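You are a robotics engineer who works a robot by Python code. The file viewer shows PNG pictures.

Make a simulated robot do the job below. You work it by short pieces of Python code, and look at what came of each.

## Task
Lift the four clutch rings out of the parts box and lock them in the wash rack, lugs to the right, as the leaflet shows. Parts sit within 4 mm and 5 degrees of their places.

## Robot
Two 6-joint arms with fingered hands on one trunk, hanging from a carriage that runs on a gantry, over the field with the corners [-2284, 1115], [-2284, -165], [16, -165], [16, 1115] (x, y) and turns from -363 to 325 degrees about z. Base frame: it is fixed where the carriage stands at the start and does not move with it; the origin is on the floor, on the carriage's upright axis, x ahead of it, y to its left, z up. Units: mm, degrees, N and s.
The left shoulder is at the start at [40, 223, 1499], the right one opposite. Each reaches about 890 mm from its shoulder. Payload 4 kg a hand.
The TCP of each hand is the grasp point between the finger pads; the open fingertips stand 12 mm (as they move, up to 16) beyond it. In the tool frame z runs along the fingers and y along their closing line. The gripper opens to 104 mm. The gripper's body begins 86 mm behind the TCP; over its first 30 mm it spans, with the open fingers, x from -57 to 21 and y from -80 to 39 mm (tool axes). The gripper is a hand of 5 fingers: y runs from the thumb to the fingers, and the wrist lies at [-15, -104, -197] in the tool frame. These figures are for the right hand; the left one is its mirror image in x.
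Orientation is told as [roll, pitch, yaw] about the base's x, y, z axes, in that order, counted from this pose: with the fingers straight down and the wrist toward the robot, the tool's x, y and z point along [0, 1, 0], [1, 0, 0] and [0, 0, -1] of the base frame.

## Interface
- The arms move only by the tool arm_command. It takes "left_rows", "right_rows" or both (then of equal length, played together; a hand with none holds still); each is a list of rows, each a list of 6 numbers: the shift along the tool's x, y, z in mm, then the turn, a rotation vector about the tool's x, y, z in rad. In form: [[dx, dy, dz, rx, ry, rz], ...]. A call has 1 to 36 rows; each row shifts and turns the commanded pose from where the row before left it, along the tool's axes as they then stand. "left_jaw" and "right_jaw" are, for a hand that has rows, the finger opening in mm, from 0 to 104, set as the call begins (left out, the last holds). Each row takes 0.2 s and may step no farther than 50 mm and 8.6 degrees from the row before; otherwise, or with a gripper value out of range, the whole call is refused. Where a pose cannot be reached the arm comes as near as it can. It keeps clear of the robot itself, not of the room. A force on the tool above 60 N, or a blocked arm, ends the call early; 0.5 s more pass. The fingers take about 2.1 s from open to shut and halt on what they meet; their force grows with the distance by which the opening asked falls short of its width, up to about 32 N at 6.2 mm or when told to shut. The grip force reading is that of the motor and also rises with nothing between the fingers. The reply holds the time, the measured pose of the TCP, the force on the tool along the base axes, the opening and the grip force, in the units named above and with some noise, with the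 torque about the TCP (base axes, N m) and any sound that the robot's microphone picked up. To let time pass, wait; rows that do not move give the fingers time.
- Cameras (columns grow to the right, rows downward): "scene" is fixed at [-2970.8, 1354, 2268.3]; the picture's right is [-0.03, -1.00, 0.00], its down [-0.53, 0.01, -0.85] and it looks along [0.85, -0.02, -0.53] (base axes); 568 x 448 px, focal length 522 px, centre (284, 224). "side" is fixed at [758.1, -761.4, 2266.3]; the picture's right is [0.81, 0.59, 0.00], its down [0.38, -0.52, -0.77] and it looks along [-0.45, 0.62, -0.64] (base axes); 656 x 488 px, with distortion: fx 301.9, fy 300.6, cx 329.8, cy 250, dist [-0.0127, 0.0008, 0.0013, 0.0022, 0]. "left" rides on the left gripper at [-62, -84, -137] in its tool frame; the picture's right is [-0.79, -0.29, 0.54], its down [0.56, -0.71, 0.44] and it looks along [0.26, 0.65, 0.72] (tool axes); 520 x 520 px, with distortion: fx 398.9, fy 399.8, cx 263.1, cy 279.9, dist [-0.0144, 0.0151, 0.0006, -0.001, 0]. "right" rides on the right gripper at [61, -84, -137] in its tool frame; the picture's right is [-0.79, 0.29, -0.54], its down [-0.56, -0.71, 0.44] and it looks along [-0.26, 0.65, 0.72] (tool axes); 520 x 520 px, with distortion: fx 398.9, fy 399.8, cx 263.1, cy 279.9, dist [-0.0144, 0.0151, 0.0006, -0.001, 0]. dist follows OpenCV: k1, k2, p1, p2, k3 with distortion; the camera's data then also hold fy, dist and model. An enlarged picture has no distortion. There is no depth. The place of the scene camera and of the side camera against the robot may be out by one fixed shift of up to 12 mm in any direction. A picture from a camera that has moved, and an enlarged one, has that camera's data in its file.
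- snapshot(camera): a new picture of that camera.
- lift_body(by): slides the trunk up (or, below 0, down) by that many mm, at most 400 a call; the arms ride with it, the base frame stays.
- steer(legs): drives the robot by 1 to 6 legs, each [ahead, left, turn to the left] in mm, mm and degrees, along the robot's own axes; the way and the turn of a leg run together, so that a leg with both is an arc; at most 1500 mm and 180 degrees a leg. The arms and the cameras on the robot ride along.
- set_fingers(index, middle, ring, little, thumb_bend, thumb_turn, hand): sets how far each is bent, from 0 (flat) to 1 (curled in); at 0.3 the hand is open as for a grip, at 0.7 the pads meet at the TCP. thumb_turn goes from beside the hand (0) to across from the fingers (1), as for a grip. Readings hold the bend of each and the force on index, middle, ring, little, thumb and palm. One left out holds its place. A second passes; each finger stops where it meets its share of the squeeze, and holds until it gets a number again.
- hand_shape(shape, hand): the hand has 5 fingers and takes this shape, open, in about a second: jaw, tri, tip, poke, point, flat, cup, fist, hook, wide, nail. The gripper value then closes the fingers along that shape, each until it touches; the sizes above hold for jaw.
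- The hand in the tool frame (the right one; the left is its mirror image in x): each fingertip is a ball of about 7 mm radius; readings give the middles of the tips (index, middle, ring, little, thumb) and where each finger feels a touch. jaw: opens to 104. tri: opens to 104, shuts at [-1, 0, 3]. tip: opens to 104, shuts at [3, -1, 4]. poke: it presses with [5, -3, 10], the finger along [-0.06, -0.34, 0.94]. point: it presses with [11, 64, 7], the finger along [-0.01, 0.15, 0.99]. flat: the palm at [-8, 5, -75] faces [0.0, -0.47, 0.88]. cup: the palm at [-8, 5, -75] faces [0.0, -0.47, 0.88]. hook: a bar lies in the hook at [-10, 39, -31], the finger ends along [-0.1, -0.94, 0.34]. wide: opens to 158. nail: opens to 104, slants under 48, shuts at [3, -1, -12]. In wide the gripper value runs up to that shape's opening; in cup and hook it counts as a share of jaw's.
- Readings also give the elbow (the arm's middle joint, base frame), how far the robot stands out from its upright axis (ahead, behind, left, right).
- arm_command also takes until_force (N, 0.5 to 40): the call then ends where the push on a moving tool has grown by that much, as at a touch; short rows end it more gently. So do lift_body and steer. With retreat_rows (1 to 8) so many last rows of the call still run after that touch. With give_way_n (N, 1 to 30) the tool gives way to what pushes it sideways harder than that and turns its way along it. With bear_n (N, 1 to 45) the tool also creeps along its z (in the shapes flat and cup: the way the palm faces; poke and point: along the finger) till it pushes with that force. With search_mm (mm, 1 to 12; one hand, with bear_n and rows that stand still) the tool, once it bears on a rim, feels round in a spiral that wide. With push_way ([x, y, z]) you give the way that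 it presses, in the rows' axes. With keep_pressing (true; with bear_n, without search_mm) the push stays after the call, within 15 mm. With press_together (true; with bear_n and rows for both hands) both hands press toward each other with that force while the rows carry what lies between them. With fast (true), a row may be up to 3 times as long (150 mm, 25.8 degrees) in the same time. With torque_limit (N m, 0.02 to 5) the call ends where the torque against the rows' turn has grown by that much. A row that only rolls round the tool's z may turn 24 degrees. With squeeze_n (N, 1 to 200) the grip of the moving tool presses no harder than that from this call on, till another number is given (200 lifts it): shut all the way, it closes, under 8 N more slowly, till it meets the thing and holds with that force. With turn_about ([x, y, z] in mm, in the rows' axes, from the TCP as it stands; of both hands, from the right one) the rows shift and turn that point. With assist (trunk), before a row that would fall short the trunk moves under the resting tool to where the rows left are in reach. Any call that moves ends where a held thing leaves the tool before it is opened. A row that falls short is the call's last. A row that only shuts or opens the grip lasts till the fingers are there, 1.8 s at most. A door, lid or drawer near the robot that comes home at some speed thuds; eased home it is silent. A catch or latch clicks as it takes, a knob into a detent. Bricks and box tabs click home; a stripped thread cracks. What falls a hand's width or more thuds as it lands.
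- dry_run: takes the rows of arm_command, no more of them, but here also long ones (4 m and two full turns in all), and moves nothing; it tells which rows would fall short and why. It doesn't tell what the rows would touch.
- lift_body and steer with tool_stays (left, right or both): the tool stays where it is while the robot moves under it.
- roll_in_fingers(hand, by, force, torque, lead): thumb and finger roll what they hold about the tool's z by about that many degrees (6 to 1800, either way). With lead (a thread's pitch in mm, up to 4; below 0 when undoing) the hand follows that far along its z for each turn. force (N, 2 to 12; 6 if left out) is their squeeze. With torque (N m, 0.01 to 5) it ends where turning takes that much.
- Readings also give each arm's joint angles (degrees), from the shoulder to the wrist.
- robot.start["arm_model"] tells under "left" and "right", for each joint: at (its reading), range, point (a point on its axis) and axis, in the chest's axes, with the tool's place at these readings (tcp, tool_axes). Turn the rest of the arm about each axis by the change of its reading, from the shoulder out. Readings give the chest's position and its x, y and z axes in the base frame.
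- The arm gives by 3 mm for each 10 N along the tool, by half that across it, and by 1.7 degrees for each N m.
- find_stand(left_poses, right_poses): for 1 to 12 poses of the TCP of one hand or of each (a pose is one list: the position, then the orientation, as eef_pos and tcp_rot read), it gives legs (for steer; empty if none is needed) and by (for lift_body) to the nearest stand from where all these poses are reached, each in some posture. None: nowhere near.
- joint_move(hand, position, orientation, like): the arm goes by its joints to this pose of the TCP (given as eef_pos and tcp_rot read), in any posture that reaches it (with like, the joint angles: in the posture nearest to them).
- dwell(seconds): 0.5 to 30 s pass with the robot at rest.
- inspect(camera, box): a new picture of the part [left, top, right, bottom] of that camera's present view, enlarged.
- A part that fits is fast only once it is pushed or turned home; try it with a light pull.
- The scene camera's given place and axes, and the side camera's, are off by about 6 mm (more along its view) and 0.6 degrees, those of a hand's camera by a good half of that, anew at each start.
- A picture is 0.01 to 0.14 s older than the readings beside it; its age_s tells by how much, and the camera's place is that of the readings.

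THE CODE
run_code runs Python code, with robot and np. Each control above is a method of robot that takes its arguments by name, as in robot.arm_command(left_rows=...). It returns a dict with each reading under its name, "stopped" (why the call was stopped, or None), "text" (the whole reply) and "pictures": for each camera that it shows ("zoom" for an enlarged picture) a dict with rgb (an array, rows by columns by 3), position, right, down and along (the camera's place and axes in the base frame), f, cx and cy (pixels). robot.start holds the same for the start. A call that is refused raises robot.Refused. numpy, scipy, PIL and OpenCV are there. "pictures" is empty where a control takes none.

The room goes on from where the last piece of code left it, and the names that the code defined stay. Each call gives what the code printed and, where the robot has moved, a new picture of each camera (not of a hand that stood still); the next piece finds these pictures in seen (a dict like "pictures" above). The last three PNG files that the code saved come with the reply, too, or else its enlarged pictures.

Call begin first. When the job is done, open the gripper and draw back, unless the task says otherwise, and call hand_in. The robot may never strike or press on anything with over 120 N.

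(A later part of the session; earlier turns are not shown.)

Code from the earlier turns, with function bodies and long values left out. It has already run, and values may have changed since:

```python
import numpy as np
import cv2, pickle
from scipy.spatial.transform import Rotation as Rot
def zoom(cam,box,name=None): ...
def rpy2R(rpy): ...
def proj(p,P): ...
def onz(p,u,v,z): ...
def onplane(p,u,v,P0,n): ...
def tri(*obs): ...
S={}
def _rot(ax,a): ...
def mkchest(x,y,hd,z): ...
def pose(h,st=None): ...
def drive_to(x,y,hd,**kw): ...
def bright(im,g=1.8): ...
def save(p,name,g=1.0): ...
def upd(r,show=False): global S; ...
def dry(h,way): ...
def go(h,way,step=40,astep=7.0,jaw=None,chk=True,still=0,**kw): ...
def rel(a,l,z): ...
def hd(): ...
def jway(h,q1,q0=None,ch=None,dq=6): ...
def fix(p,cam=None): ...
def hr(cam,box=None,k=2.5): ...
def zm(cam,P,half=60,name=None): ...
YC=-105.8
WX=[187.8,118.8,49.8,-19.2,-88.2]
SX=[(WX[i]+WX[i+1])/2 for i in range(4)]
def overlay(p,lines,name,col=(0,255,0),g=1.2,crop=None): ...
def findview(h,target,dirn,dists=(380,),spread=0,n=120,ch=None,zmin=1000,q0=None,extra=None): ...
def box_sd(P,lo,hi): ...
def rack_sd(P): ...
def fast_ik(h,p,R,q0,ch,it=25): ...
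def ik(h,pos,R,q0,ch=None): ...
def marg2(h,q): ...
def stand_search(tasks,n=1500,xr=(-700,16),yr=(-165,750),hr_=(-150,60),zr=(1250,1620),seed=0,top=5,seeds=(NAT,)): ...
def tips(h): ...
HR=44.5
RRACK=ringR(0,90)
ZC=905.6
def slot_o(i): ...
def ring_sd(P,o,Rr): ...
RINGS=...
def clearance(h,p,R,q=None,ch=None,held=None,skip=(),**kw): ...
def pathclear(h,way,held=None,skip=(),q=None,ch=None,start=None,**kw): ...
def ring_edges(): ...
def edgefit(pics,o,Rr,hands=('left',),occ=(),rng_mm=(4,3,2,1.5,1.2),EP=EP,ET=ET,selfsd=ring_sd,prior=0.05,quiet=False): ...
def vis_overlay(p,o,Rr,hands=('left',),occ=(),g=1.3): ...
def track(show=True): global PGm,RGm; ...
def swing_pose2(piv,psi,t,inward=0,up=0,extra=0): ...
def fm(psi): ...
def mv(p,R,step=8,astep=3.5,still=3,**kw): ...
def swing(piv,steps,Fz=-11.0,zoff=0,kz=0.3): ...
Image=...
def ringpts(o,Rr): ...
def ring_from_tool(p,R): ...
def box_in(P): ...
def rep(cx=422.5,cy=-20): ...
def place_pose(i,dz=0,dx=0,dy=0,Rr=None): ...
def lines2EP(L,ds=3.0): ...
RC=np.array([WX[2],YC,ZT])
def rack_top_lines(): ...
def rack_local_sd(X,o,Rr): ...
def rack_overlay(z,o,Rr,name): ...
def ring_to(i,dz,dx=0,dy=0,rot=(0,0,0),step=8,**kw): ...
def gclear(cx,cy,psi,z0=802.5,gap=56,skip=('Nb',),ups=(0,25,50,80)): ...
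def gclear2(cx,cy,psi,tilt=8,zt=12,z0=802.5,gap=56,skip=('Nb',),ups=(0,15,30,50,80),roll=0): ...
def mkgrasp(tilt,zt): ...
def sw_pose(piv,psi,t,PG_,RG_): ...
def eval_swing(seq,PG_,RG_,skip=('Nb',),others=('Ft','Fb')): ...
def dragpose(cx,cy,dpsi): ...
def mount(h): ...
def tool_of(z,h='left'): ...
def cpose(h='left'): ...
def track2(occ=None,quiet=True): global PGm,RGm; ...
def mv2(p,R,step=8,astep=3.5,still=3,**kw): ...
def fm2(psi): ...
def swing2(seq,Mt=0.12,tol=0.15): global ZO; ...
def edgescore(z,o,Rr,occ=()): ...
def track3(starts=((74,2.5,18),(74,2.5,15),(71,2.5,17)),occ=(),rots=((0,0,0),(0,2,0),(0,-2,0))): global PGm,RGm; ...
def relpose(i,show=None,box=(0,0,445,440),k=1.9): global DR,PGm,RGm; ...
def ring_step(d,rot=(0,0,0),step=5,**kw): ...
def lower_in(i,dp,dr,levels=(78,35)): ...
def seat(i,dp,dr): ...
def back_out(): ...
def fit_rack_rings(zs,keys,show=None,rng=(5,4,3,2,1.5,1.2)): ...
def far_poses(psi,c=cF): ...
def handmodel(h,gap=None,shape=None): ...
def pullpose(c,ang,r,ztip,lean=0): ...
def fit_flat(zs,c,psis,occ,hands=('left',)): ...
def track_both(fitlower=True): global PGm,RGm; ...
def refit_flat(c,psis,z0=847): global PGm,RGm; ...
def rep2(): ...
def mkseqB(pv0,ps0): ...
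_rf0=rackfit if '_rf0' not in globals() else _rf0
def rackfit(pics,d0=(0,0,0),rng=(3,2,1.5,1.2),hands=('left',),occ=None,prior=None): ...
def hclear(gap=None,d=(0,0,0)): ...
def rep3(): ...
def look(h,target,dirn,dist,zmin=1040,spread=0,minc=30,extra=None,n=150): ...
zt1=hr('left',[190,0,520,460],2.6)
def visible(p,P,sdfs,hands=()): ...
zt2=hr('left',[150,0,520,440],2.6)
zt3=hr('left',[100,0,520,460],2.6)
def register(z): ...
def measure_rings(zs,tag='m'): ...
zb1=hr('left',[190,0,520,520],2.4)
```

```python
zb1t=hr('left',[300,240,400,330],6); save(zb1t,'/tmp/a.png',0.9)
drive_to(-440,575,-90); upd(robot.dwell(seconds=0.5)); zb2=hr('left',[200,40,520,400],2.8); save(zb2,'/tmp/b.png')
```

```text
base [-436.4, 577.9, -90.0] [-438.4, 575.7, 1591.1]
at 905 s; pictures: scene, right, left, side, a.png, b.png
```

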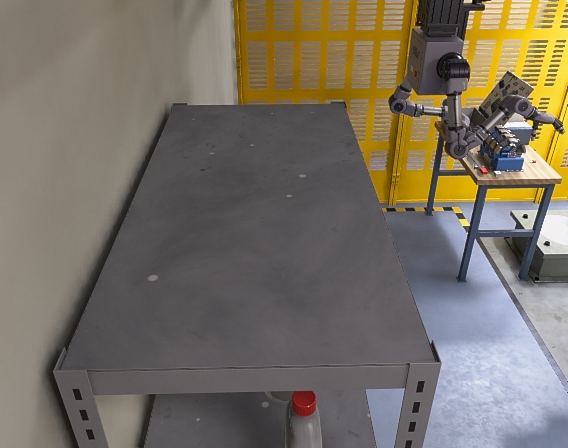

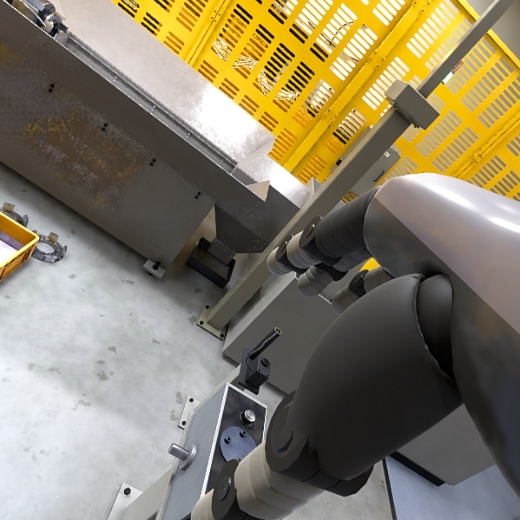

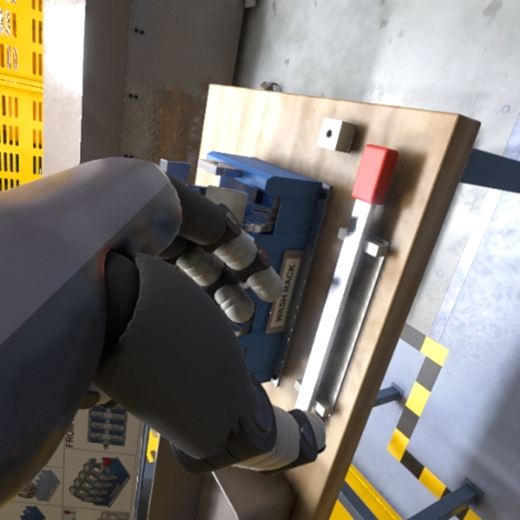

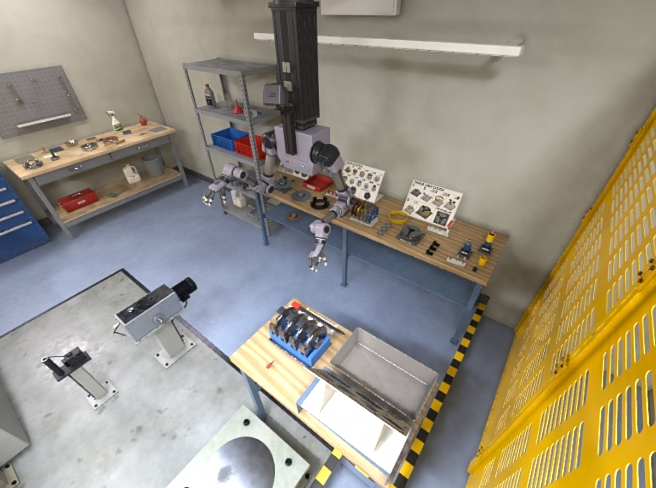

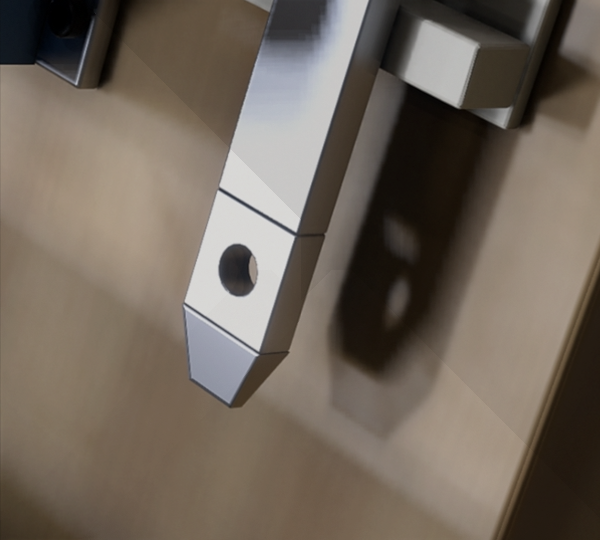

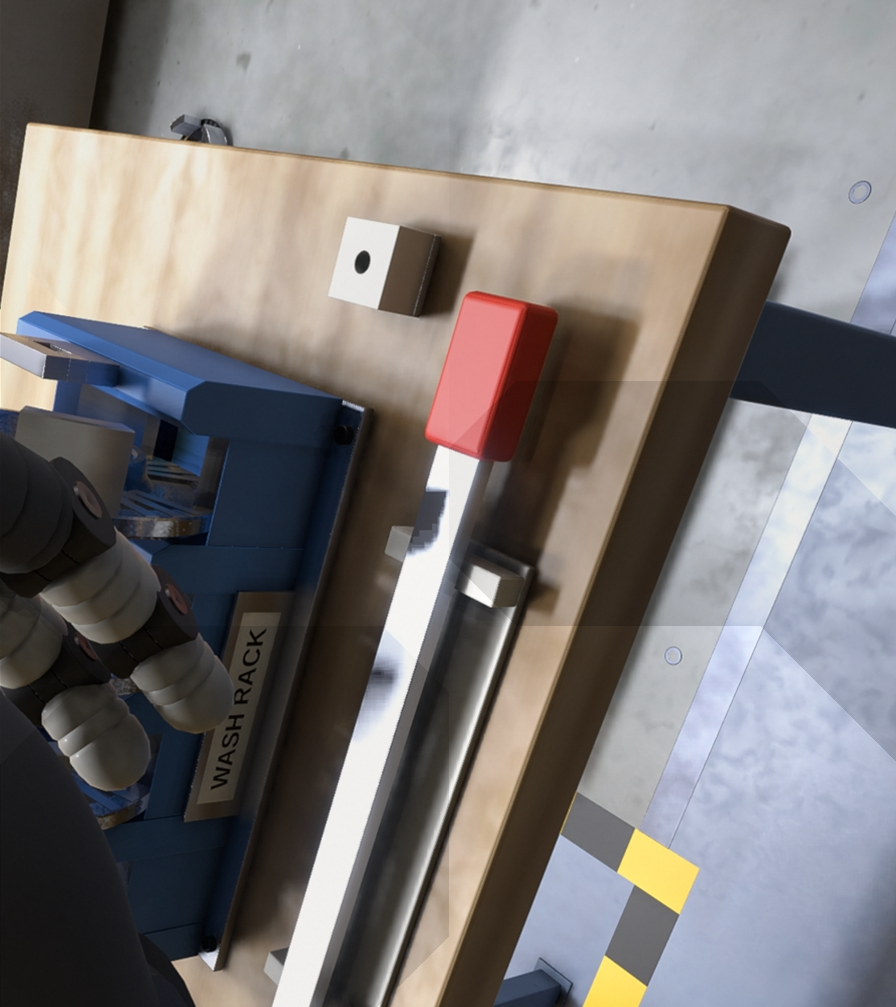

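```python
for n,a,b in [('hole',(803,783),(238,269)),('taper-y',(786,812),(183,305)),('taper+y',(832,805),(259,354)),('seam-y',(778,767),(219,188)),('seam+y',(822,757),(297,235)),('tip-y',(802,832),(190,379)),('tip+y',(826,828),(232,406))]:
    print(n,tri((zt3,*a),(zb1t,*b)))
for n,a,b in [('blockhole',(431,99),(362,262)),('b1',(391,79),(348,218)),('b2',(452,48),(399,225)),('b3',(473,121),(380,310)),('b4',(414,150),(329,296)),('root-y',(608,158),(436,446)),('root+y',(655,137),(478,457)),('h--',(565,32),(470,294)),('h+-',(597,153),(428,437)),('h++',(658,130),(479,455)),('sup+a',(722,206),(500,577)),('sup+b',(731,240),(492,606))]:
    print(n,tri((zt3,*a),(zb2,*b)))
X=tri((zt3,822,757),(zb1t,297,235))[0]; print('bottom',onplane(zb1t,325,234,X,np.array([0,1,0.])))
X=tri((zt3,826,828),(zb1t,232,406))[0]; print('tip bottom',onplane(zb1t,240,406,X,np.array([0,1,0.])))
X=tri((zt3,658,130),(zb2,479,455))[0]+[0,2,0]; print('handle bottom',onplane(zb2,511,460,X,np.array([0,1,0.])),onplane(zb2,557,313,X,np.array([0,1,0.])))
for uv in [(803,775),(803,792),(794,784),(812,782)]: print(onz(zt3,*uv,831).round(1))
for uv in [(238,243),(238,296)]: print(onz(zb1t,*uv,831).round(1))
```

```text
hole (array([205.1,  67.5, 827.2]), [0.5, 0.5])
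taper-y (array([218.5,  55.9, 825.9]), [0.8, 0.8])
taper+y (array([218.3,  77.7, 826.6]), [1.2, 1.2])
seam-y (array([193.6,  58.3, 828.3]), [1.2, 1.2])
seam+y (array([193.2,  79.1, 828.1]), [0.8, 0.8])
tip-y (array([231.9,  60.4, 822.9]), [0.5, 0.5])
tip+y (array([231.9,  71.8, 822.4]), [0.6, 0.6])
blockhole (array([-153.8,  -14.1,  821.9]), [0.8, 0.8])
b1 (array([-169.4,  -29.4,  822. ]), [0.4, 0.4])
b2 (array([-169.3,    1.9,  821.9]), [1.4, 1.4])
b3 (array([-137.7,    1.2,  819.6]), [1.0, 1.0])
b4 (array([-137.9,  -29.4,  821.3]), [1.0, 1.0])
root-y (array([-96.6,  55.6, 824.6]), [1.3, 1.3])
root+y (array([-97.3,  76.2, 823.5]), [2.2, 2.2])
h-- (array([-150.7,   52.4,  826.7]), [1.5, 1.5])
h+- (array([-99.5,  52.2, 827. ]), [0.8, 0.8])
h++ (array([-98.6,  78.5, 826.1]), [2.1, 2.1])
sup+a (array([-60. ,  95.6, 815.9]), [0.9, 0.9])
sup+b (array([-46.9,  94.7, 812.7]), [2.2, 2.2])
bottom [192.46  79.1  820.8 ]
tip bottom [231.43  71.8  820.17]
handle bottom [-100.45   80.5   812.58] [-152.34   80.5   813.51]
[200.3  69.  831. ]
[208.8  67.  831. ]
[204.   63.9 831. ]
[204.6  72.2 831. ]
[198.4  69.1 831. ]
[207.3  72.8 831. ]
at 905 s; pictures: none, as the robot has not moved
```

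```python
def bar_sd(P): return np.minimum(np.minimum(box_sd(P,[-98,56,818.5],[232,78,826.5]),box_sd(P,[-152,51,812],[-97,81,831])),np.minimum(np.minimum(box_sd(P,[-62,38,790],[165,98,803.5]),box_sd(P,[-61,38,790],[-46,98,818.5])),box_sd(P,[150,38,790],[165,98,818.5])))
RL=_rot([0,1,0],6)@rpy2R([0,0,-90]); RRH=_rot([0,1,0],-14)@rpy2R([0,0,-90])
EY=YC+1.8; EZ=904.5
pk=np.array([35,66.6,826.2])
print(clearance('left',pk,RL,gap=45,shape='tri'))
print('pedestal',[onz(seen['side'],u,v,950).round() for u,v in [(115,318),(165,286),(195,285),(180,312),(135,338)]] if 'position' in seen['side'] else None)
res=stand_search([('left',[(pk+[0,0,110],RL),(pk,RL)])],n=300,xr=(-450,0),yr=(300,620),hr_=(-92,-88),zr=(1300,1600),top=2)
for m,s_,qs in res: print(round(m,1),s_.round(0),[q.round(0).astype(int).tolist() for q in qs[0]])
TL=[(np.array([x,EY,EZ+3.7+u]),RL) for x,u in [(-320,60),(-320,0),(-200,0),(-200,120)]]
TR=[(np.array([x,EY,EZ+3+u]),RRH) for x,u in [(-365,100),(-365,0),(-240,0)]]
res=stand_search([('left',TL),('right',TR)],n=400,xr=(-450,-150),yr=(150,520),hr_=(-92,-88),zr=(1300,1600),top=2)
for m,s_,qs in res: print(round(m,1),s_.round(0),[[q.round(0).astype(int).tolist() for q in qq] for qq in qs])
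```

```text
(10.7, 'bar', [10.0, 30.0, 4.0])
pedestal [array([-765., -641.,  950.]), array([-764., -348.,  950.]), array([-625., -236.,  950.]), array([-516., -407.,  950.]), array([-554., -640.,  950.])]
47.6 [-450.  595.  -92. 1330.] [[5, 47, 0, 96, 49, -62, 9], [8, 36, 0, 80, 44, -53, -5]]
47.5 [-450.  591.  -92. 1340.] [[4, 47, 0, 96, 48, -61, 8], [7, 35, 0, 79, 45, -52, -6]]
-10.1 [-419.  473.  -92. 1382.] [[[18, -22, 0, 92, -18, -73, 3], [16, -20, 0, 84, -16, -63, 5], [15, -3, 0, 90, 2, -68, 3], [21, -3, 0, 104, 1, -88, 4]]]
-10.1 [-446.  404.  -92. 1413.] [[[6, -22, 0, 104, -16, -72, -2], [4, -19, 0, 95, -14, -62, 1], [3, 1, 0, 100, 5, -65, 3], [8, 2, 0, 116, 5, -87, 5]]]
at 905 s; pictures: none, as the robot has not moved
```

```python
zp1=hr('right',[140,300,320,520],3.5); save(zp1,'/tmp/a.png')
zp2=fix(zoom('side',[100,255,220,345]),'side'); save(zp2,'/tmp/b.png'); print(zp2['rgb'].shape,pose('right'))
```

```text
(489, 656, 3) (array([-740.4,   92.9, 1318.8]), array([[ 1.  ,  0.  , -0.  ],
       [-0.  , -0.94, -0.35],
       [-0.  ,  0.35, -0.94]]))
at 905 s; pictures: a.png, b.png
```

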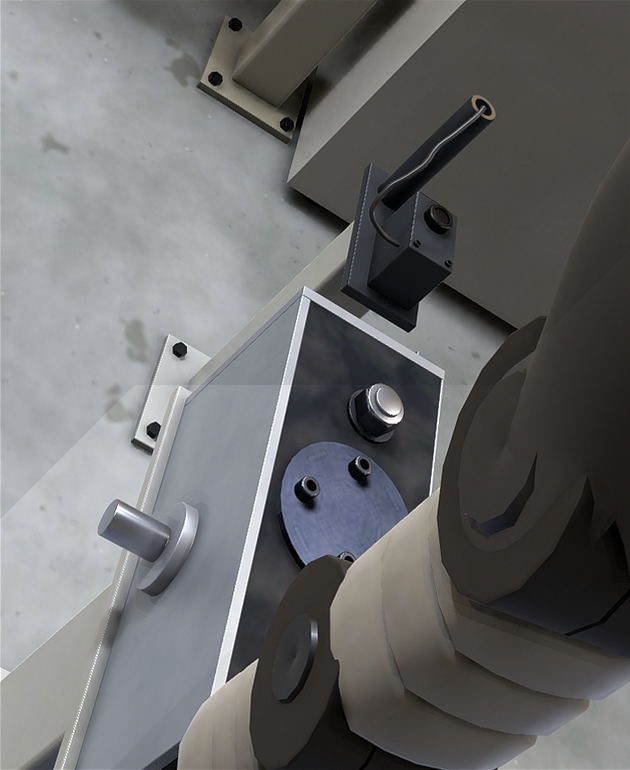

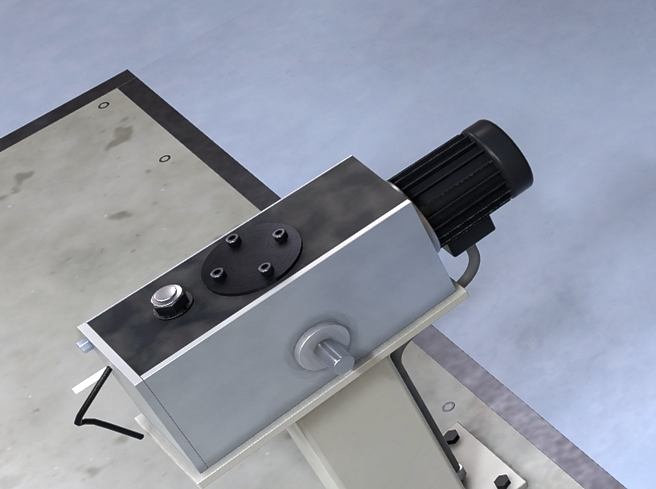

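```python
A=tri((zp1,384,400),(zp2,168,294)); B=tri((zp1,304,288),(zp2,140,379)); C=tri((zp1,443,373),(zp2,80,326)); D=tri((zp1,112,520),(zp2,343,366)); print(A,B,C,D)
zt_=B[0][2]
print([onz(zp2,u,v,zt_).round() for u,v in [(352,156),(412,200)]],[onz(zp2,u,v,zt_-80).round() for u,v in [(485,120),(532,180)]])
```

```text
(array([-1115.2,  -518.2,   654.7]), [12.5, 12.5]) (array([-1037.2,  -601. ,   632.6]), [12.3, 12.3]) (array([-1184.1,  -604.7,   628.8]), [12.8, 12.8]) (array([-985.3, -422. ,  502.6]), [15.0, 15.0])
[array([-1158.,  -240.,   633.]), array([-1017.,  -238.,   633.])] [array([-1160.,   -57.,   553.]), array([-1000.,   -89.,   553.])]
at 905 s; pictures: none, as the robot has not moved
```

```python
drive_to(-330,430,-90); print(pose('left')[0])
assert look('right',(-90,-104,904),(-1,0.15,0.55),300,zmin=900,minc=50,spread=0.08)
ze0=hr('right',[0,0,330,440],2.2); save(ze0,'/tmp/a.png')
ze1=zm('right',(-90,-104,904),45); save(ze1,'/tmp/b.png'); print(ze1['position'])
```

```text
base [-330.1, 429.2, -90.4] [-329.5, 428.7, 1591.1]
[  46.7   92.4 1047.2]
no view 0
Traceback (most recent call last):
  File "code210", line 2, in <module>
    assert look('right',(-90,-104,904),(-1,0.15,0.55),300,zmin=900,minc=50,spread=0.08)
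           ~~~~^^^^^^^^^^^^^^^^^^^^^^^^^^^^^^^^^^^^^^^^^^^^^^^^^^^^^^^^^^^^^^^^^^^^^^^^
AssertionError
at 907 s; pictures: scene, right, left, side
```

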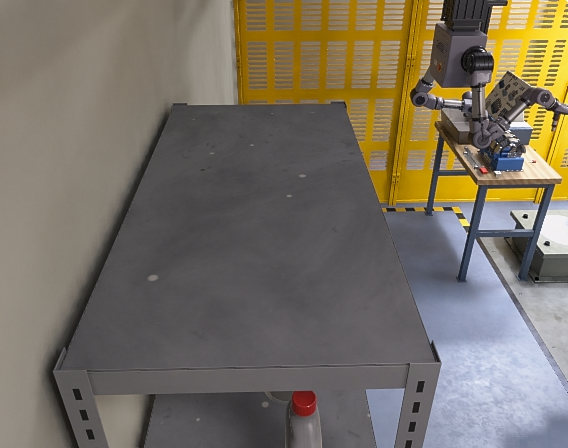

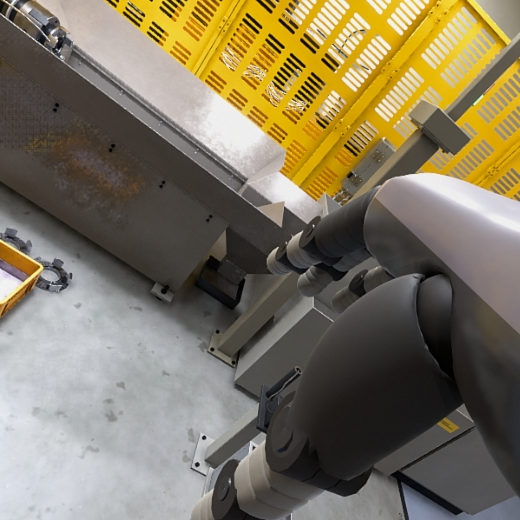

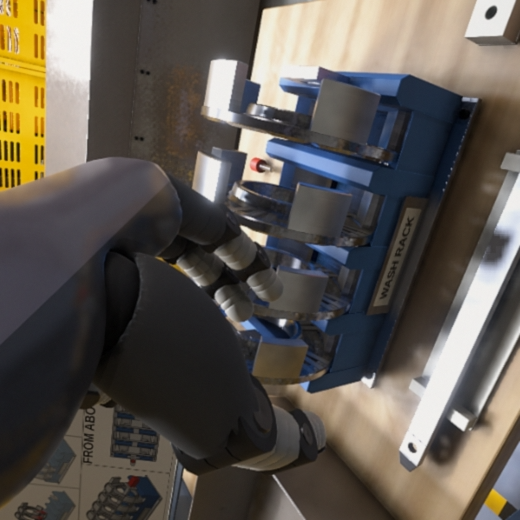

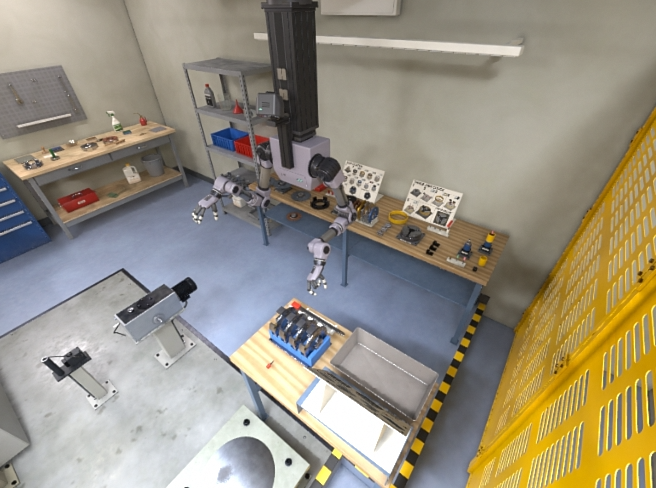

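```python
print(S['trunk travel left (down, up)'])
drive_to(-330,520,-90); drive_to(-760,520,-90); drive_to(-760,300,-90); print(pose('left')[0])
assert look('left',(-90,-104,904),(-1,0.12,0.5),290,zmin=880,minc=50,spread=0.08)
ze0=hr('left',[190,0,520,440],2.2); save(ze0,'/tmp/a.png')
ze1=zm('left',(-90,-104,904),45); save(ze1,'/tmp/b.png'); print(ze1['position'])
```

```text
[-763.0, 37.0]
base [-328.2, 518.3, -90.0] [-330.9, 519.4, 1590.7]
base [-753.3, 521.3, -90.3] [-753.7, 521.1, 1590.3]
base [-760.8, 302.1, -90.6] [-760.6, 300.0, 1591.6]
[-385.7  -37.3 1047.4]
view [-167.  -60. 1054.] [ 10.  15.   0.  47. -60. -71.  18.] ((78.9, 'R3', [-8.0, 34.0, 4.0], [-167.0, -60.0, 1054.0]), 20.2, 0.0)
[-339.64  -68.33 1051.87]
at 916 s; pictures: scene, right, left, side, a.png, b.png
```

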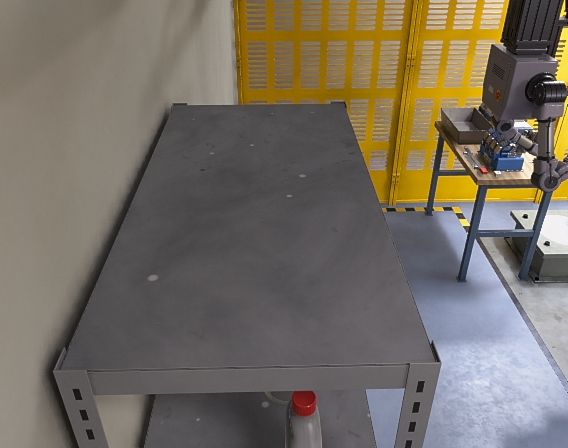

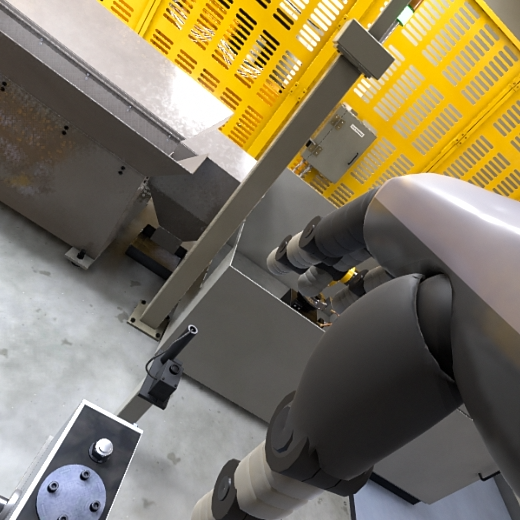

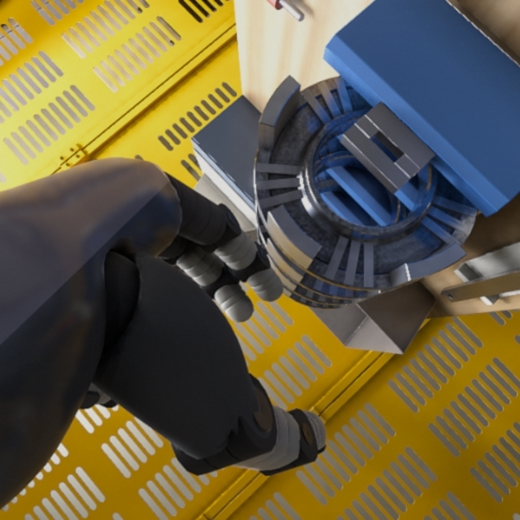

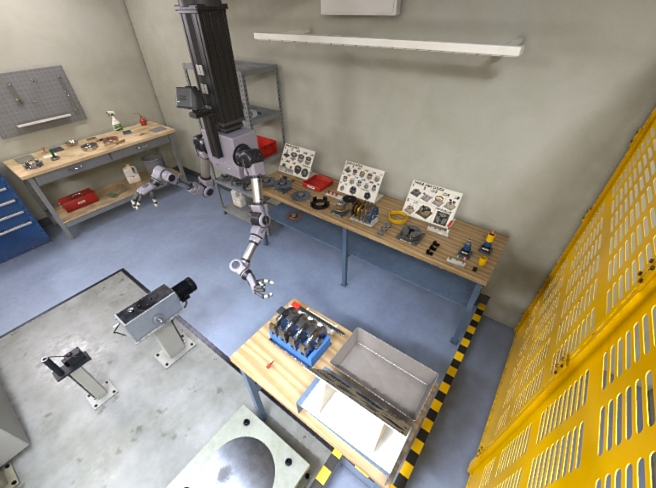

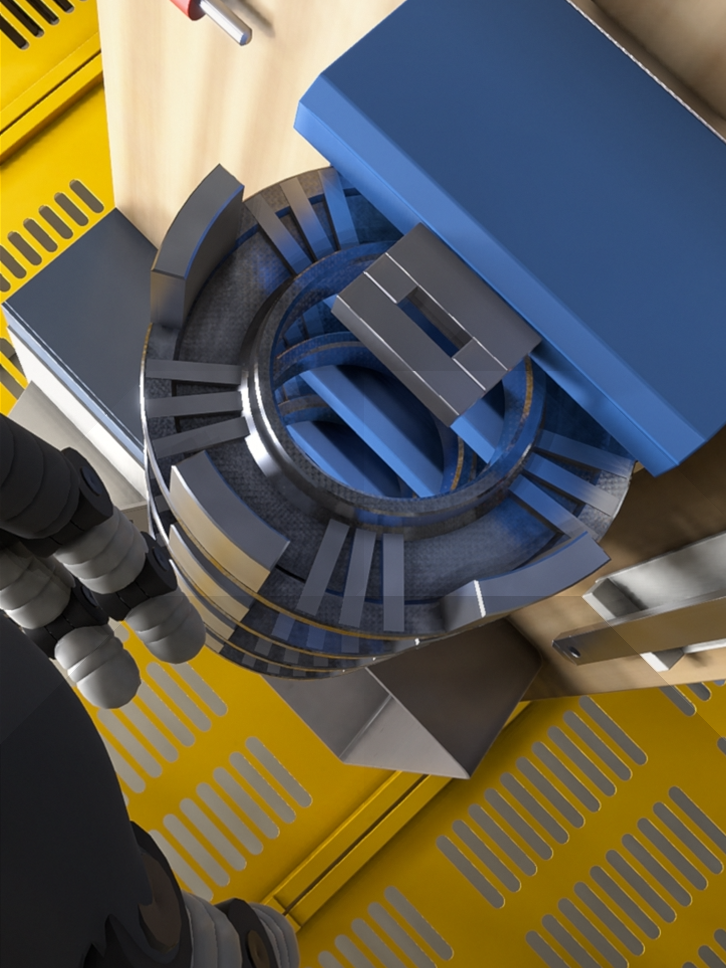

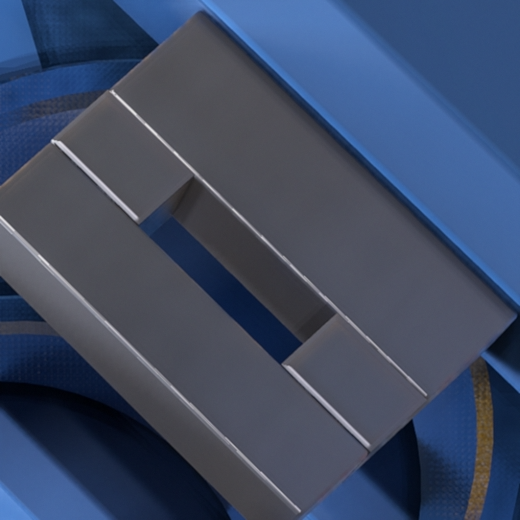

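```python
ok_,Rk=_rf0([ze0],np.array([2.2,1.7,0.5]),rng=(4,3,2,1.5,1.2),prior=np.array([.3,.1,.4,6,6,6])); print(ok_-RC)
X0=np.array([WX[4]-4.6+(ok_-RC)[0],0,0]); nx=np.array([1.,0,0])
for n,uv in [('bl',(195,178)),('tl',(140,222)),('br',(337,313)),('tr',(284,364)),('base-',(203,10)),('base+',(516,315)),('top+',(299,513)),('seamb-',(110,92)),('seamt-',(51,143)),('seamb+',(427,396)),('seamt+',(368,450))]:
    print(n,(onplane(ze1,*uv,X0,nx)-(ok_-RC)).round(1))
zb_=onplane(ze1,195,178,X0,nx)[2]; print([ (onz(ze1,*uv,zb_)-(ok_-RC)).round(1) for uv in [(170,214),(304,343)]])
```

```text
edgefit n 305 inlier 0.75
[5.18 0.73 0.  ]
bl [ -92.8 -117.4  900.9]
tl [ -92.8 -117.8  909.5]
br [-92.8 -94.3 900.6]
tr [-92.8 -94.  909.6]
base- [ -92.8 -131.8  885.1]
base+ [-92.8 -80.  885.4]
top+ [-92.8 -80.1 921.2]
seamb- [ -92.8 -131.9  900.6]
seamt- [ -92.8 -132.   910.3]
seamb+ [-92.8 -80.1 900.2]
seamt+ [-92.8 -80.1 909.9]
[array([ -83.6, -117.9,  900.9]), array([-83.9, -95.2, 900.9])]
at 916 s; pictures: none, as the robot has not moved
```

```python
EX0=-90.6; EY=-104.2; EZ=906.7
RB=_rot([0,1,0],-5)@rpy2R([0,0,-90])
pk=np.array([35,66.6,826.2])
print(clearance('right',pk,RB,gap=45,shape='tri'),clearance('right',np.array([-111,EY,EZ+3.7]),RB,gap=18,shape='tri'))
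res=stand_search([('right',[(pk+[0,0,130],RB),(pk,RB)])],n=400,xr=(-300,16),yr=(300,650),hr_=(-90,-30),zr=(1300,1600),top=2)
for m,s_,qs in res: print(round(m,1),s_.round(0),[q.round(0).astype(int).tolist() for q in qs[0]])
TR=[(np.array([x,EY,EZ+3.7+u]),RB) for x,u in [(-320,60),(-320,0),(-110,0),(-110,100),(-285,-30),(-120,0)]]
res=stand_search([('right',TR)],n=500,xr=(-300,16),yr=(150,560),hr_=(-100,-40),zr=(1300,1600),top=4)
for m,s_,qs in res: print(round(m,1),s_.round(0),[[q.round(0).astype(int).tolist() for q in qq] for qq in qs])
```

```text
(10.9, 'bar', [-10.0, 29.0, 4.0]) (2.8, 'rack', [9.0, 24.0, -10.0])
28.9 [  16.  650.  -36. 1457.] [[-21, 27, 0, 111, -8, -68, 72], [-15, 17, 0, 82, -19, -46, 74]]
27.9 [  16.  650.  -39. 1416.] [[-17, 26, 0, 116, -6, -76, 66], [-14, 16, 0, 91, -16, -53, 67]]
34.6 [  16.  560.  -58. 1438.] [[[-30, 66, 0, 91, 32, -30, 60], [-18, 51, 0, 81, 33, -33, 41], [2, 23, 0, 87, 5, -55, 39], [2, 30, 0, 103, 11, -71, 42], [-11, 43, 0, 78, 27, -35, 37], [1, 24, 0, 87, 6, -55, 39]]]
33.4 [  16.  557.  -58. 1424.] [[[-33, 69, 0, 93, 31, -30, 64], [-19, 53, 0, 84, 33, -34, 43], [2, 22, 0, 89, 5, -58, 38], [3, 29, 0, 105, 11, -74, 41], [-12, 44, 0, 81, 27, -37, 38], [1, 24, 0, 90, 6, -57, 38]]]
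32.3 [  -8.  560.  -54. 1496.] [[[-25, 54, 0, 84, 27, -30, 54], [-15, 44, 0, 72, 29, -27, 39], [2, 20, 0, 76, 0, -45, 43], [-2, 27, 0, 96, 6, -63, 45], [-9, 37, 0, 66, 23, -28, 36], [1, 22, 0, 76, 1, -45, 43]]]
30.9 [-102.  560.  -44. 1516.] [[[-34, 52, 0, 87, 9, -31, 79], [-23, 41, 0, 74, 9, -27, 65], [0, 19, 0, 73, -8, -45, 57], [-4, 25, 0, 94, -1, -63, 56], [-15, 34, 0, 68, 6, -27, 60], [-1, 20, 0, 73, -7, -45, 57]]]
at 916 s; pictures: none, as the robot has not moved
```

```python
sd=(np.array([0,20,0,80,0,-50,70.]),)
res=stand_search([('right',[(pk+[0,0,130],RB),(pk,RB)])],n=300,xr=(-600,-100),yr=(400,640),hr_=(-32,-20),zr=(1350,1550),top=2,seeds=sd)
for m,s_,qs in res: print(round(m,1),s_.round(0),[q.round(0).astype(int).tolist() for q in qs[0]])
res=stand_search([('right',TR)],n=400,xr=(-750,-300),yr=(250,560),hr_=(-32,-20),zr=(1350,1550),top=4,seeds=sd)
for m,s_,qs in res:
    out=findview('left',(-100,EY,EZ),(0.1,1,0.55),dists=(400,500),ch=mkchest(*s_),zmin=900,spread=0.08,n=80,q0=np.array([20,20,0,90,0,-60,0.]))
    print(round(m,1),s_.round(0),[[q.round(0).astype(int).tolist() for q in qq] for qq in qs],len(out),[(o[1].round().tolist(),o[3].round().tolist()) for o in out[:1]])
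```

```text
31.3 [-100.  640.  -20. 1448.] [[-25, 32, 0, 113, -8, -76, 90], [-18, 19, 0, 85, -20, -55, 90]]
31.2 [-100.  640.  -20. 1452.] [[-25, 31, 0, 112, -9, -76, 90], [-17, 19, 0, 84, -21, -54, 90]]
30.7 [-391.  560.  -20. 1489.] [[[-35, 51, 0, 100, 3, -57, 104], [-26, 39, 0, 87, -4, -51, 95], [12, 19, 0, 62, -17, -57, 78], [9, 24, 0, 83, -10, -75, 72], [-16, 31, 0, 78, -8, -49, 89], [10, 20, 0, 64, -16, -57, 78]]] 0 []
30.7 [-381.  560.  -20. 1507.] [[[-35, 48, 0, 97, 1, -54, 102], [-26, 37, 0, 83, -6, -47, 95], [12, 19, 0, 59, -18, -54, 79], [8, 24, 0, 82, -10, -72, 74], [-16, 30, 0, 74, -10, -45, 90], [10, 19, 0, 61, -17, -54, 79]]] 0 []
30.4 [-408.  560.  -20. 1466.] [[[-35, 54, 0, 104, 5, -61, 104], [-26, 40, 0, 92, -2, -56, 94], [14, 18, 0, 64, -17, -61, 76], [13, 23, 0, 84, -10, -79, 71], [-16, 32, 0, 82, -6, -54, 87], [12, 19, 0, 66, -16, -61, 76]]] 0 []
29.7 [-432.  560.  -21. 1416.] [[[-35, 63, 0, 111, 12, -67, 108], [-25, 45, 0, 100, 3, -64, 93], [18, 18, 0, 69, -16, -69, 72], [19, 21, 0, 85, -11, -85, 66], [-14, 35, 0, 91, -3, -63, 85], [16, 19, 0, 71, -15, -69, 72]]] 0 []
at 916 s; pictures: none, as the robot has not moved
```

```python
def chain_margin(h,poses,ch,q0):
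    q=np.array(q0,float); m=999; qs=[]
    for p,R in poses:
        q,e=fast_ik(h,p,R,q,ch); qs.append(q); m=min(m,marg2(h,q) if e<1 else -20)
    return m,qs
cand=[]
for x in (-650,-550,-450):
    for y in (330,390,450):
        for h_ in (-20,-35):
            for z_ in (1420,1500):
                ch=mkchest(x,y,h_,z_); m,qs=chain_margin('right',TR,ch,[-10,25,0,90,0,-55,85])
                if m<10: continue
                out=[o for o in findview('left',(-100,EY,EZ),(0.05,1,0.6),dists=(420,500),ch=ch,zmin=900,spread=0.1,n=40,q0=np.array([20,20,0,90,0,-60,0.])) if marg2('left',o[3])>10]
                print((x,y,h_,z_),round(m),len(out),[(o[1].round().tolist(),o[3].round().astype(int).tolist()) for o in out[:1]])
```

```text
(-550, 450, -20, 1420) 13 0 []
(-550, 450, -20, 1500) 11 0 []
(-450, 450, -20, 1420) 18 0 []
(-450, 450, -20, 1500) 17 0 []
at 916 s; pictures: none, as the robot has not moved
```

```python
TR1=[(np.array([x,EY,EZ+3.7+u]),RB) for x,u in [(-320,50),(-320,0),(-245,0)]]
for x in (-160,-110,-60):
    for y in (440,520):
        for h_ in (-85,-97):
            for z_ in (1450,1540):
                ch=mkchest(x,y,h_,z_); m,qs=chain_margin('right',TR1,ch,[0,10,0,80,0,-55,10])
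                if m<5: continue
                out=[o for o in findview('left',(-100,EY,EZ),(0.15,0.85,0.7),dists=(350,430),ch=ch,zmin=950,spread=0.1,n=40,q0=np.array([0,10,0,100,0,-60,0.])) if marg2('left',o[3])>6]
                print((x,y,h_,z_),round(m),len(out),[(o[1].round().tolist(),o[3].round().astype(int).tolist()) for o in out[:1]])
```

```text
(-110, 520, -85, 1540) 5 0 []
(-60, 440, -85, 1450) 7 0 []
(-60, 440, -85, 1540) 8 0 []
(-60, 520, -85, 1450) 9 0 []
(-60, 520, -85, 1540) 10 0 []
at 916 s; pictures: none, as the robot has not moved
```

```python
def parkc(h,a=480,l=300,z=-270):
    s=1 if h=='left' else -1; p,R=rel(a,s*l,z),rpy2R([0,-20,hd()]); q,e=ik(h,p,R,np.array([10,10,0,120,0,-80,0.])); way=jway(h,q); way[-1]=(p,R); pc=pathclear(h,way); print('park',pc); assert pc[0][0]>25
    go(h,way,step=48,astep=8.4)
parkc('left')
drive_to(-760,560,-90); drive_to(-760,560,-52); drive_to(16,600,-52); print(pose('left')[0],pose('right')[0],S['stands out'])
upd(robot.hand_shape(shape='tri',hand='right'))
p0=pk+[0,0,130+S['chest position'][2]-1440]; q1,e=ik('right',p0,RB,np.array([-10,22,0,110,0,-70,50.])); print(q1,e)
way=jway('right',q1); way[-1]=(p0,RB); pc=pathclear('right',way); print(pc,dry('right',way))
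```

```text
park ((86.8, 'R3', [-8.0, 34.0, 4.0], [-173.0, -68.0, 1059.0]), 7.5, 0.3)
base [-761.3, 560.6, -90.6] [-758.6, 561.3, 1590.8]
base [-762.0, 557.7, -52.0] [-758.6, 561.2, 1590.8]
base [17.6, 604.6, -52.3] [18.9, 602.0, 1589.9]
[ 549.   407.4 1321.3] [  75.1   35.8 1317.2] [550.0, 94.0, 364.0, 363.0]
[ -6.87  -1.76   0.   109.24 -20.87 -70.15  40.08] 0.0020254131558986805
((129.5, 'R2', [-10.0, 56.0, 4.0], [35.0, 67.0, 1105.0]), 10.2, 0.0) None
at 928 s; pictures: scene, right, left, side
```

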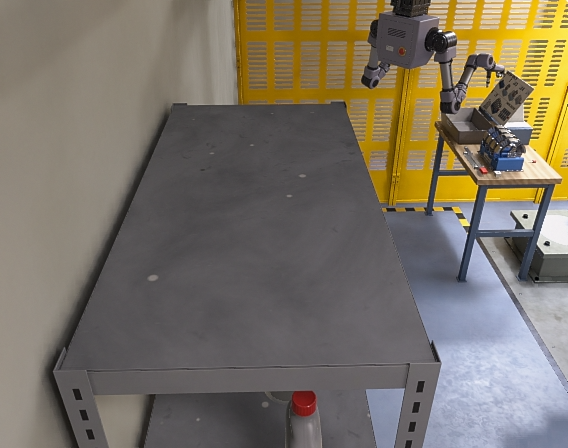

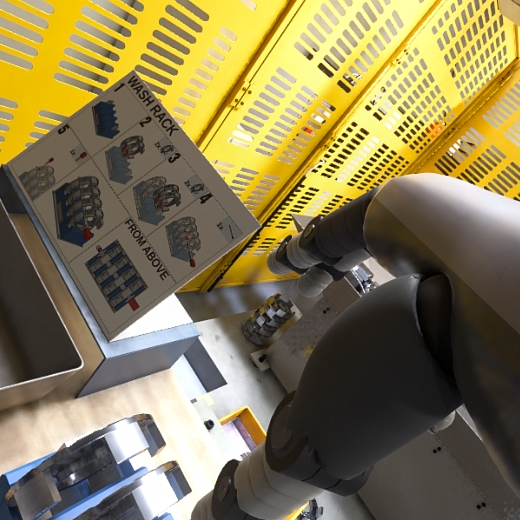

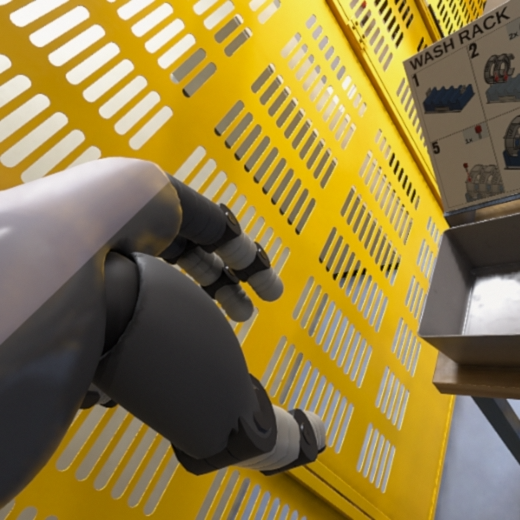

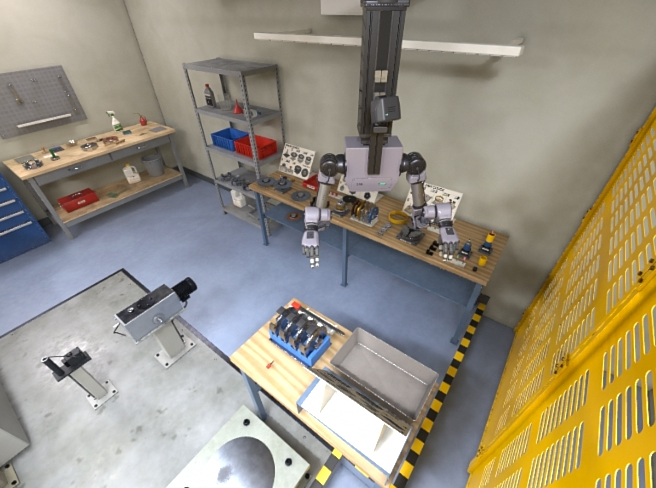

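```python
drive_to(16,605,-43)
q1,e=ik('right',p0,RB,np.array([-10,12,0,110,0,-70,55.])); way=jway('right',q1); way[-1]=(p0,RB); pc=pathclear('right',way); print(q1,pc); assert pc[0][0]>40
go('right',way,step=48,astep=8.4,jaw=0); upd(robot.lift_body(by=float(1440-S['chest position'][2]))); upd(robot.dwell(seconds=0.5)); print(pose('right')[0],S['right_fingertips'])
go('right',(pk+[0,0,30],RB),step=20,still=2); zr1=hr('right',[0,60,330,520],2.2); save(zr1,'/tmp/a.png')
go('right',(pk+[0,0,4],RB),step=1.5,until_force=3,chk=False,still=2); print(S['stopped'],tips('right')[[0,1,4]].round(1),S['right_finger forces'],S.get('right_touch'),S['right_contact_force'])
print(cpose('right')[0],pose('right')[0])
```

```text
base [14.5, 602.7, -43.1] [15.2, 605.3, 1590.1]
[-15.8   11.19   0.   114.66 -15.92 -72.15  55.7 ] ((129.4, 'R2', [-10.0, 56.0, 4.0], [35.0, 67.0, 1105.0]), 9.4, 0.0)
[ 34.3  65.6 955.2] [[6.3, 3.6, 4.1], [-9.4, -1.4, 2.2], [-26.6, -5.7, -63.2], [-41.8, -9.3, -67.8], [-0.3, -1.6, 1.2]]
STOPPED stopped in row 15 (right hand): the force on the tool changed by as much as was asked; the commanded pose now lies on the row's line, as far along as the tool got
  >> stopped in row 15 (right hand): the force on the tool changed by as much as was asked; the commanded pose now lies on the row's line, as far along as the tool got
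stopped in row 15 (right hand): the force on the tool changed by as much as was asked; the commanded pose now lies on the row's line, as far along as the tool got [[ 41.6  62.1 834.1]
 [ 25.7  67.1 834.6]
 [ 35.2  66.8 836.4]] [0.0, 0.1, 0.0, 0.0, 0.1, 0.0] None [-1.3, 1.1, 0.7]
[ 34.86  64.97 837.39] [ 34.9  65.7 837.6]
at 940 s; pictures: scene, right, left, side, a.png
```

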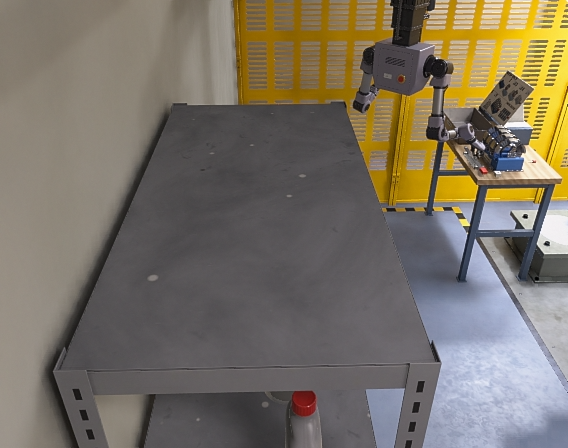

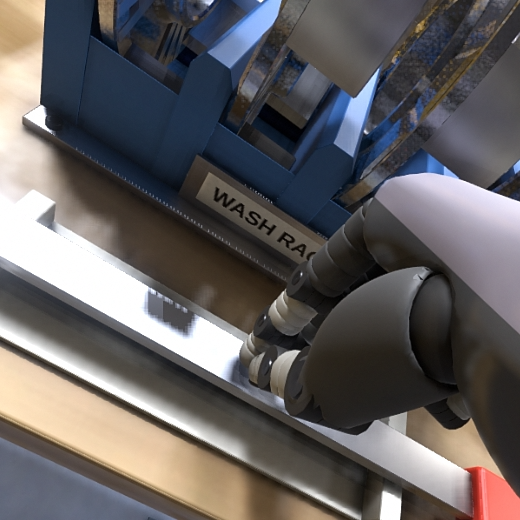

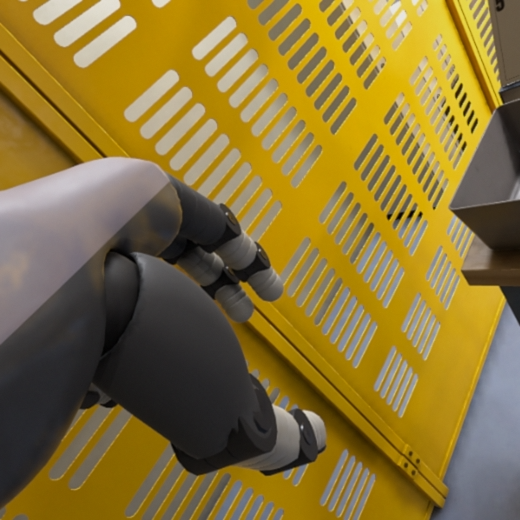

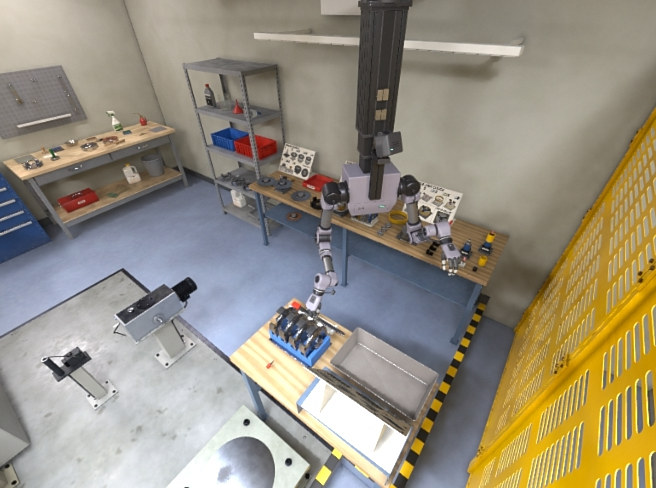

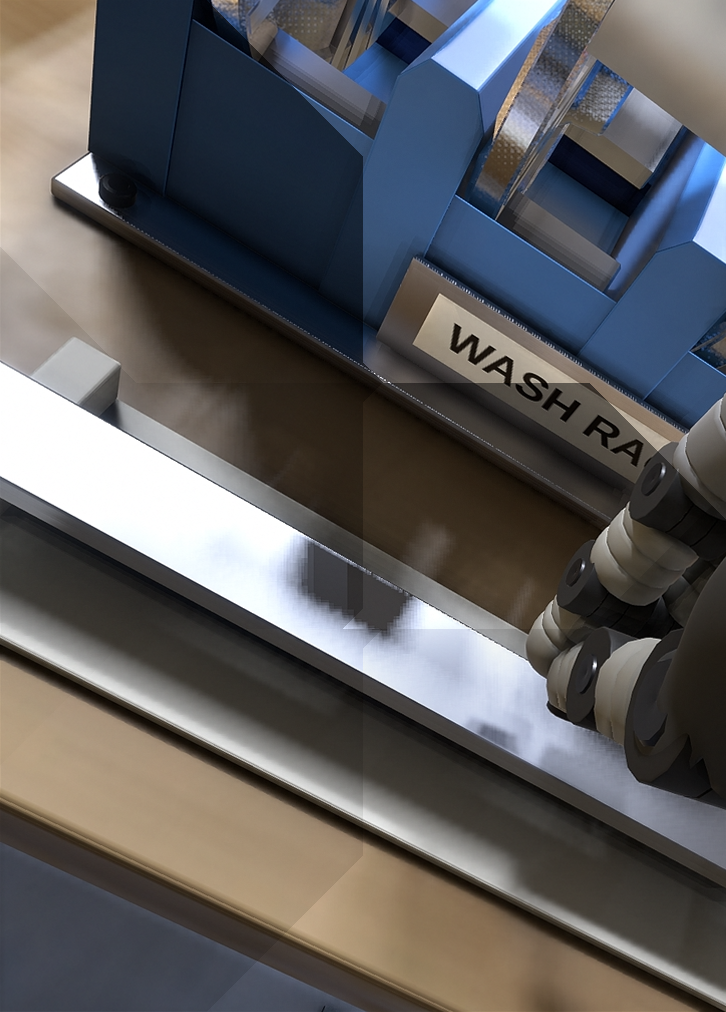

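```python
BW,BT=21.2,7.6
def bar_lines(handle=True):
    w,t=BW/2,BT/2; L=[]
    for sy in (-1,1):
        for sz in (-1,1): L.append([(0,sy*w,sz*t),(316,sy*w,sz*t),(329.5,sy*5.7,sz*1.25)])
    for x,a,b in [(316,w,t),(329.5,5.7,1.25),(291,w,t)]: L.append([(x,-a,b),(x,a,b),(x,a,-b),(x,-a,-b),(x,-a,b)])
    L.append([(302.7+4.5*np.cos(a),4.5*np.sin(a),t) for a in np.linspace(0,2*np.pi,17)])
    return L
BEP,BET=lines2EP([l for l in bar_lines()[:4]],5.0); e2=lines2EP(bar_lines()[4:],1.7); BEP=np.vstack([BEP,e2[0]])-[150,0,0]; BET=np.vstack([BET,e2[1]])
def bar_local_sd(X,o,Rr):
    Q=(X-o)@Rr+[150,0,0]; k=np.clip((Q[:,0]-316)/13.5,0,1)
    d=np.maximum(np.maximum(np.abs(Q[:,1])-(BW/2-k*(BW/2-5.7)),np.abs(Q[:,2])-(BT/2-k*(BT/2-1.25))),np.maximum(Q[:,0]-329.5,-Q[:,0]))
    return np.minimum(d,box_sd(Q,[-55,-15,-9],[0,15,9]))
def barfit(pics,o,Rr,hands,occ=(),prior=np.array([.1,.05,.05,.5,.05,.05]),rng=(4,3,2,1.5,1.2)):
    return edgefit(pics,o,Rr,hands=hands,occ=occ,rng_mm=rng,EP=BEP,ET=BET,selfsd=bar_local_sd,prior=prior)
def bar_overlay(z,o,Rr,name,hands=(),occ=(),g=1.0):
    P=BEP@Rr.T+o; ok=visible(z,P,[lambda X:bar_local_sd(X,o,Rr)]+list(occ),hands); im=bright(z['rgb'],g).copy()
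    for u,v in proj(z,P[ok]): cv2.circle(im,(int(round(u*16)),int(round(v*16))),20,(0,255,0),-1,cv2.LINE_AA,4)
    if name: Image.fromarray(im).save(name)
    return im
def ypr(Rr): return np.degrees(Rot.from_matrix(Rr).as_rotvec()).round(2)
oB0=np.array([52.5,66.8,823.]); 
ob,Rb=barfit([zt3,zb1t,zb2,zb1],oB0,np.eye(3),()); print(ob,ypr(Rb))
bar_overlay(zb1t,ob,Rb,'/tmp/b.png',g=0.9)
p,R=pose('right'); go('right',(p+[0,0,6],R),step=4,chk=False); upd(robot.arm_command(right_rows=[[0.]*6]*5,right_jaw=40))
zr=hr('right',[0,170,520,520],2.0); o2,R2=barfit([zr],ob,Rb,('right',),prior=np.array([5,.05,1,3,.5,.05])); print(o2,ypr(R2)); bar_overlay(zr,o2,R2,'/tmp/a.png',('right',),g=0.8); print(S['right_fingertips'])
```

```text
edgefit n 736 inlier 0.8
[ 52.07  66.9  822.25] [ 0.64  0.   -0.13]
edgefit n 91 inlier 1.0
[ 52.07  65.06 822.49] [ 0.85  0.89 -0.38]
[[7.6, 27.4, 4.3], [-9.7, 27.1, 4.3], [-26.0, -7.4, -56.7], [-42.1, -9.3, -62.3], [-0.2, -28.2, 3.7]]
at 943 s; pictures: scene, right, side, b.png, a.png
```

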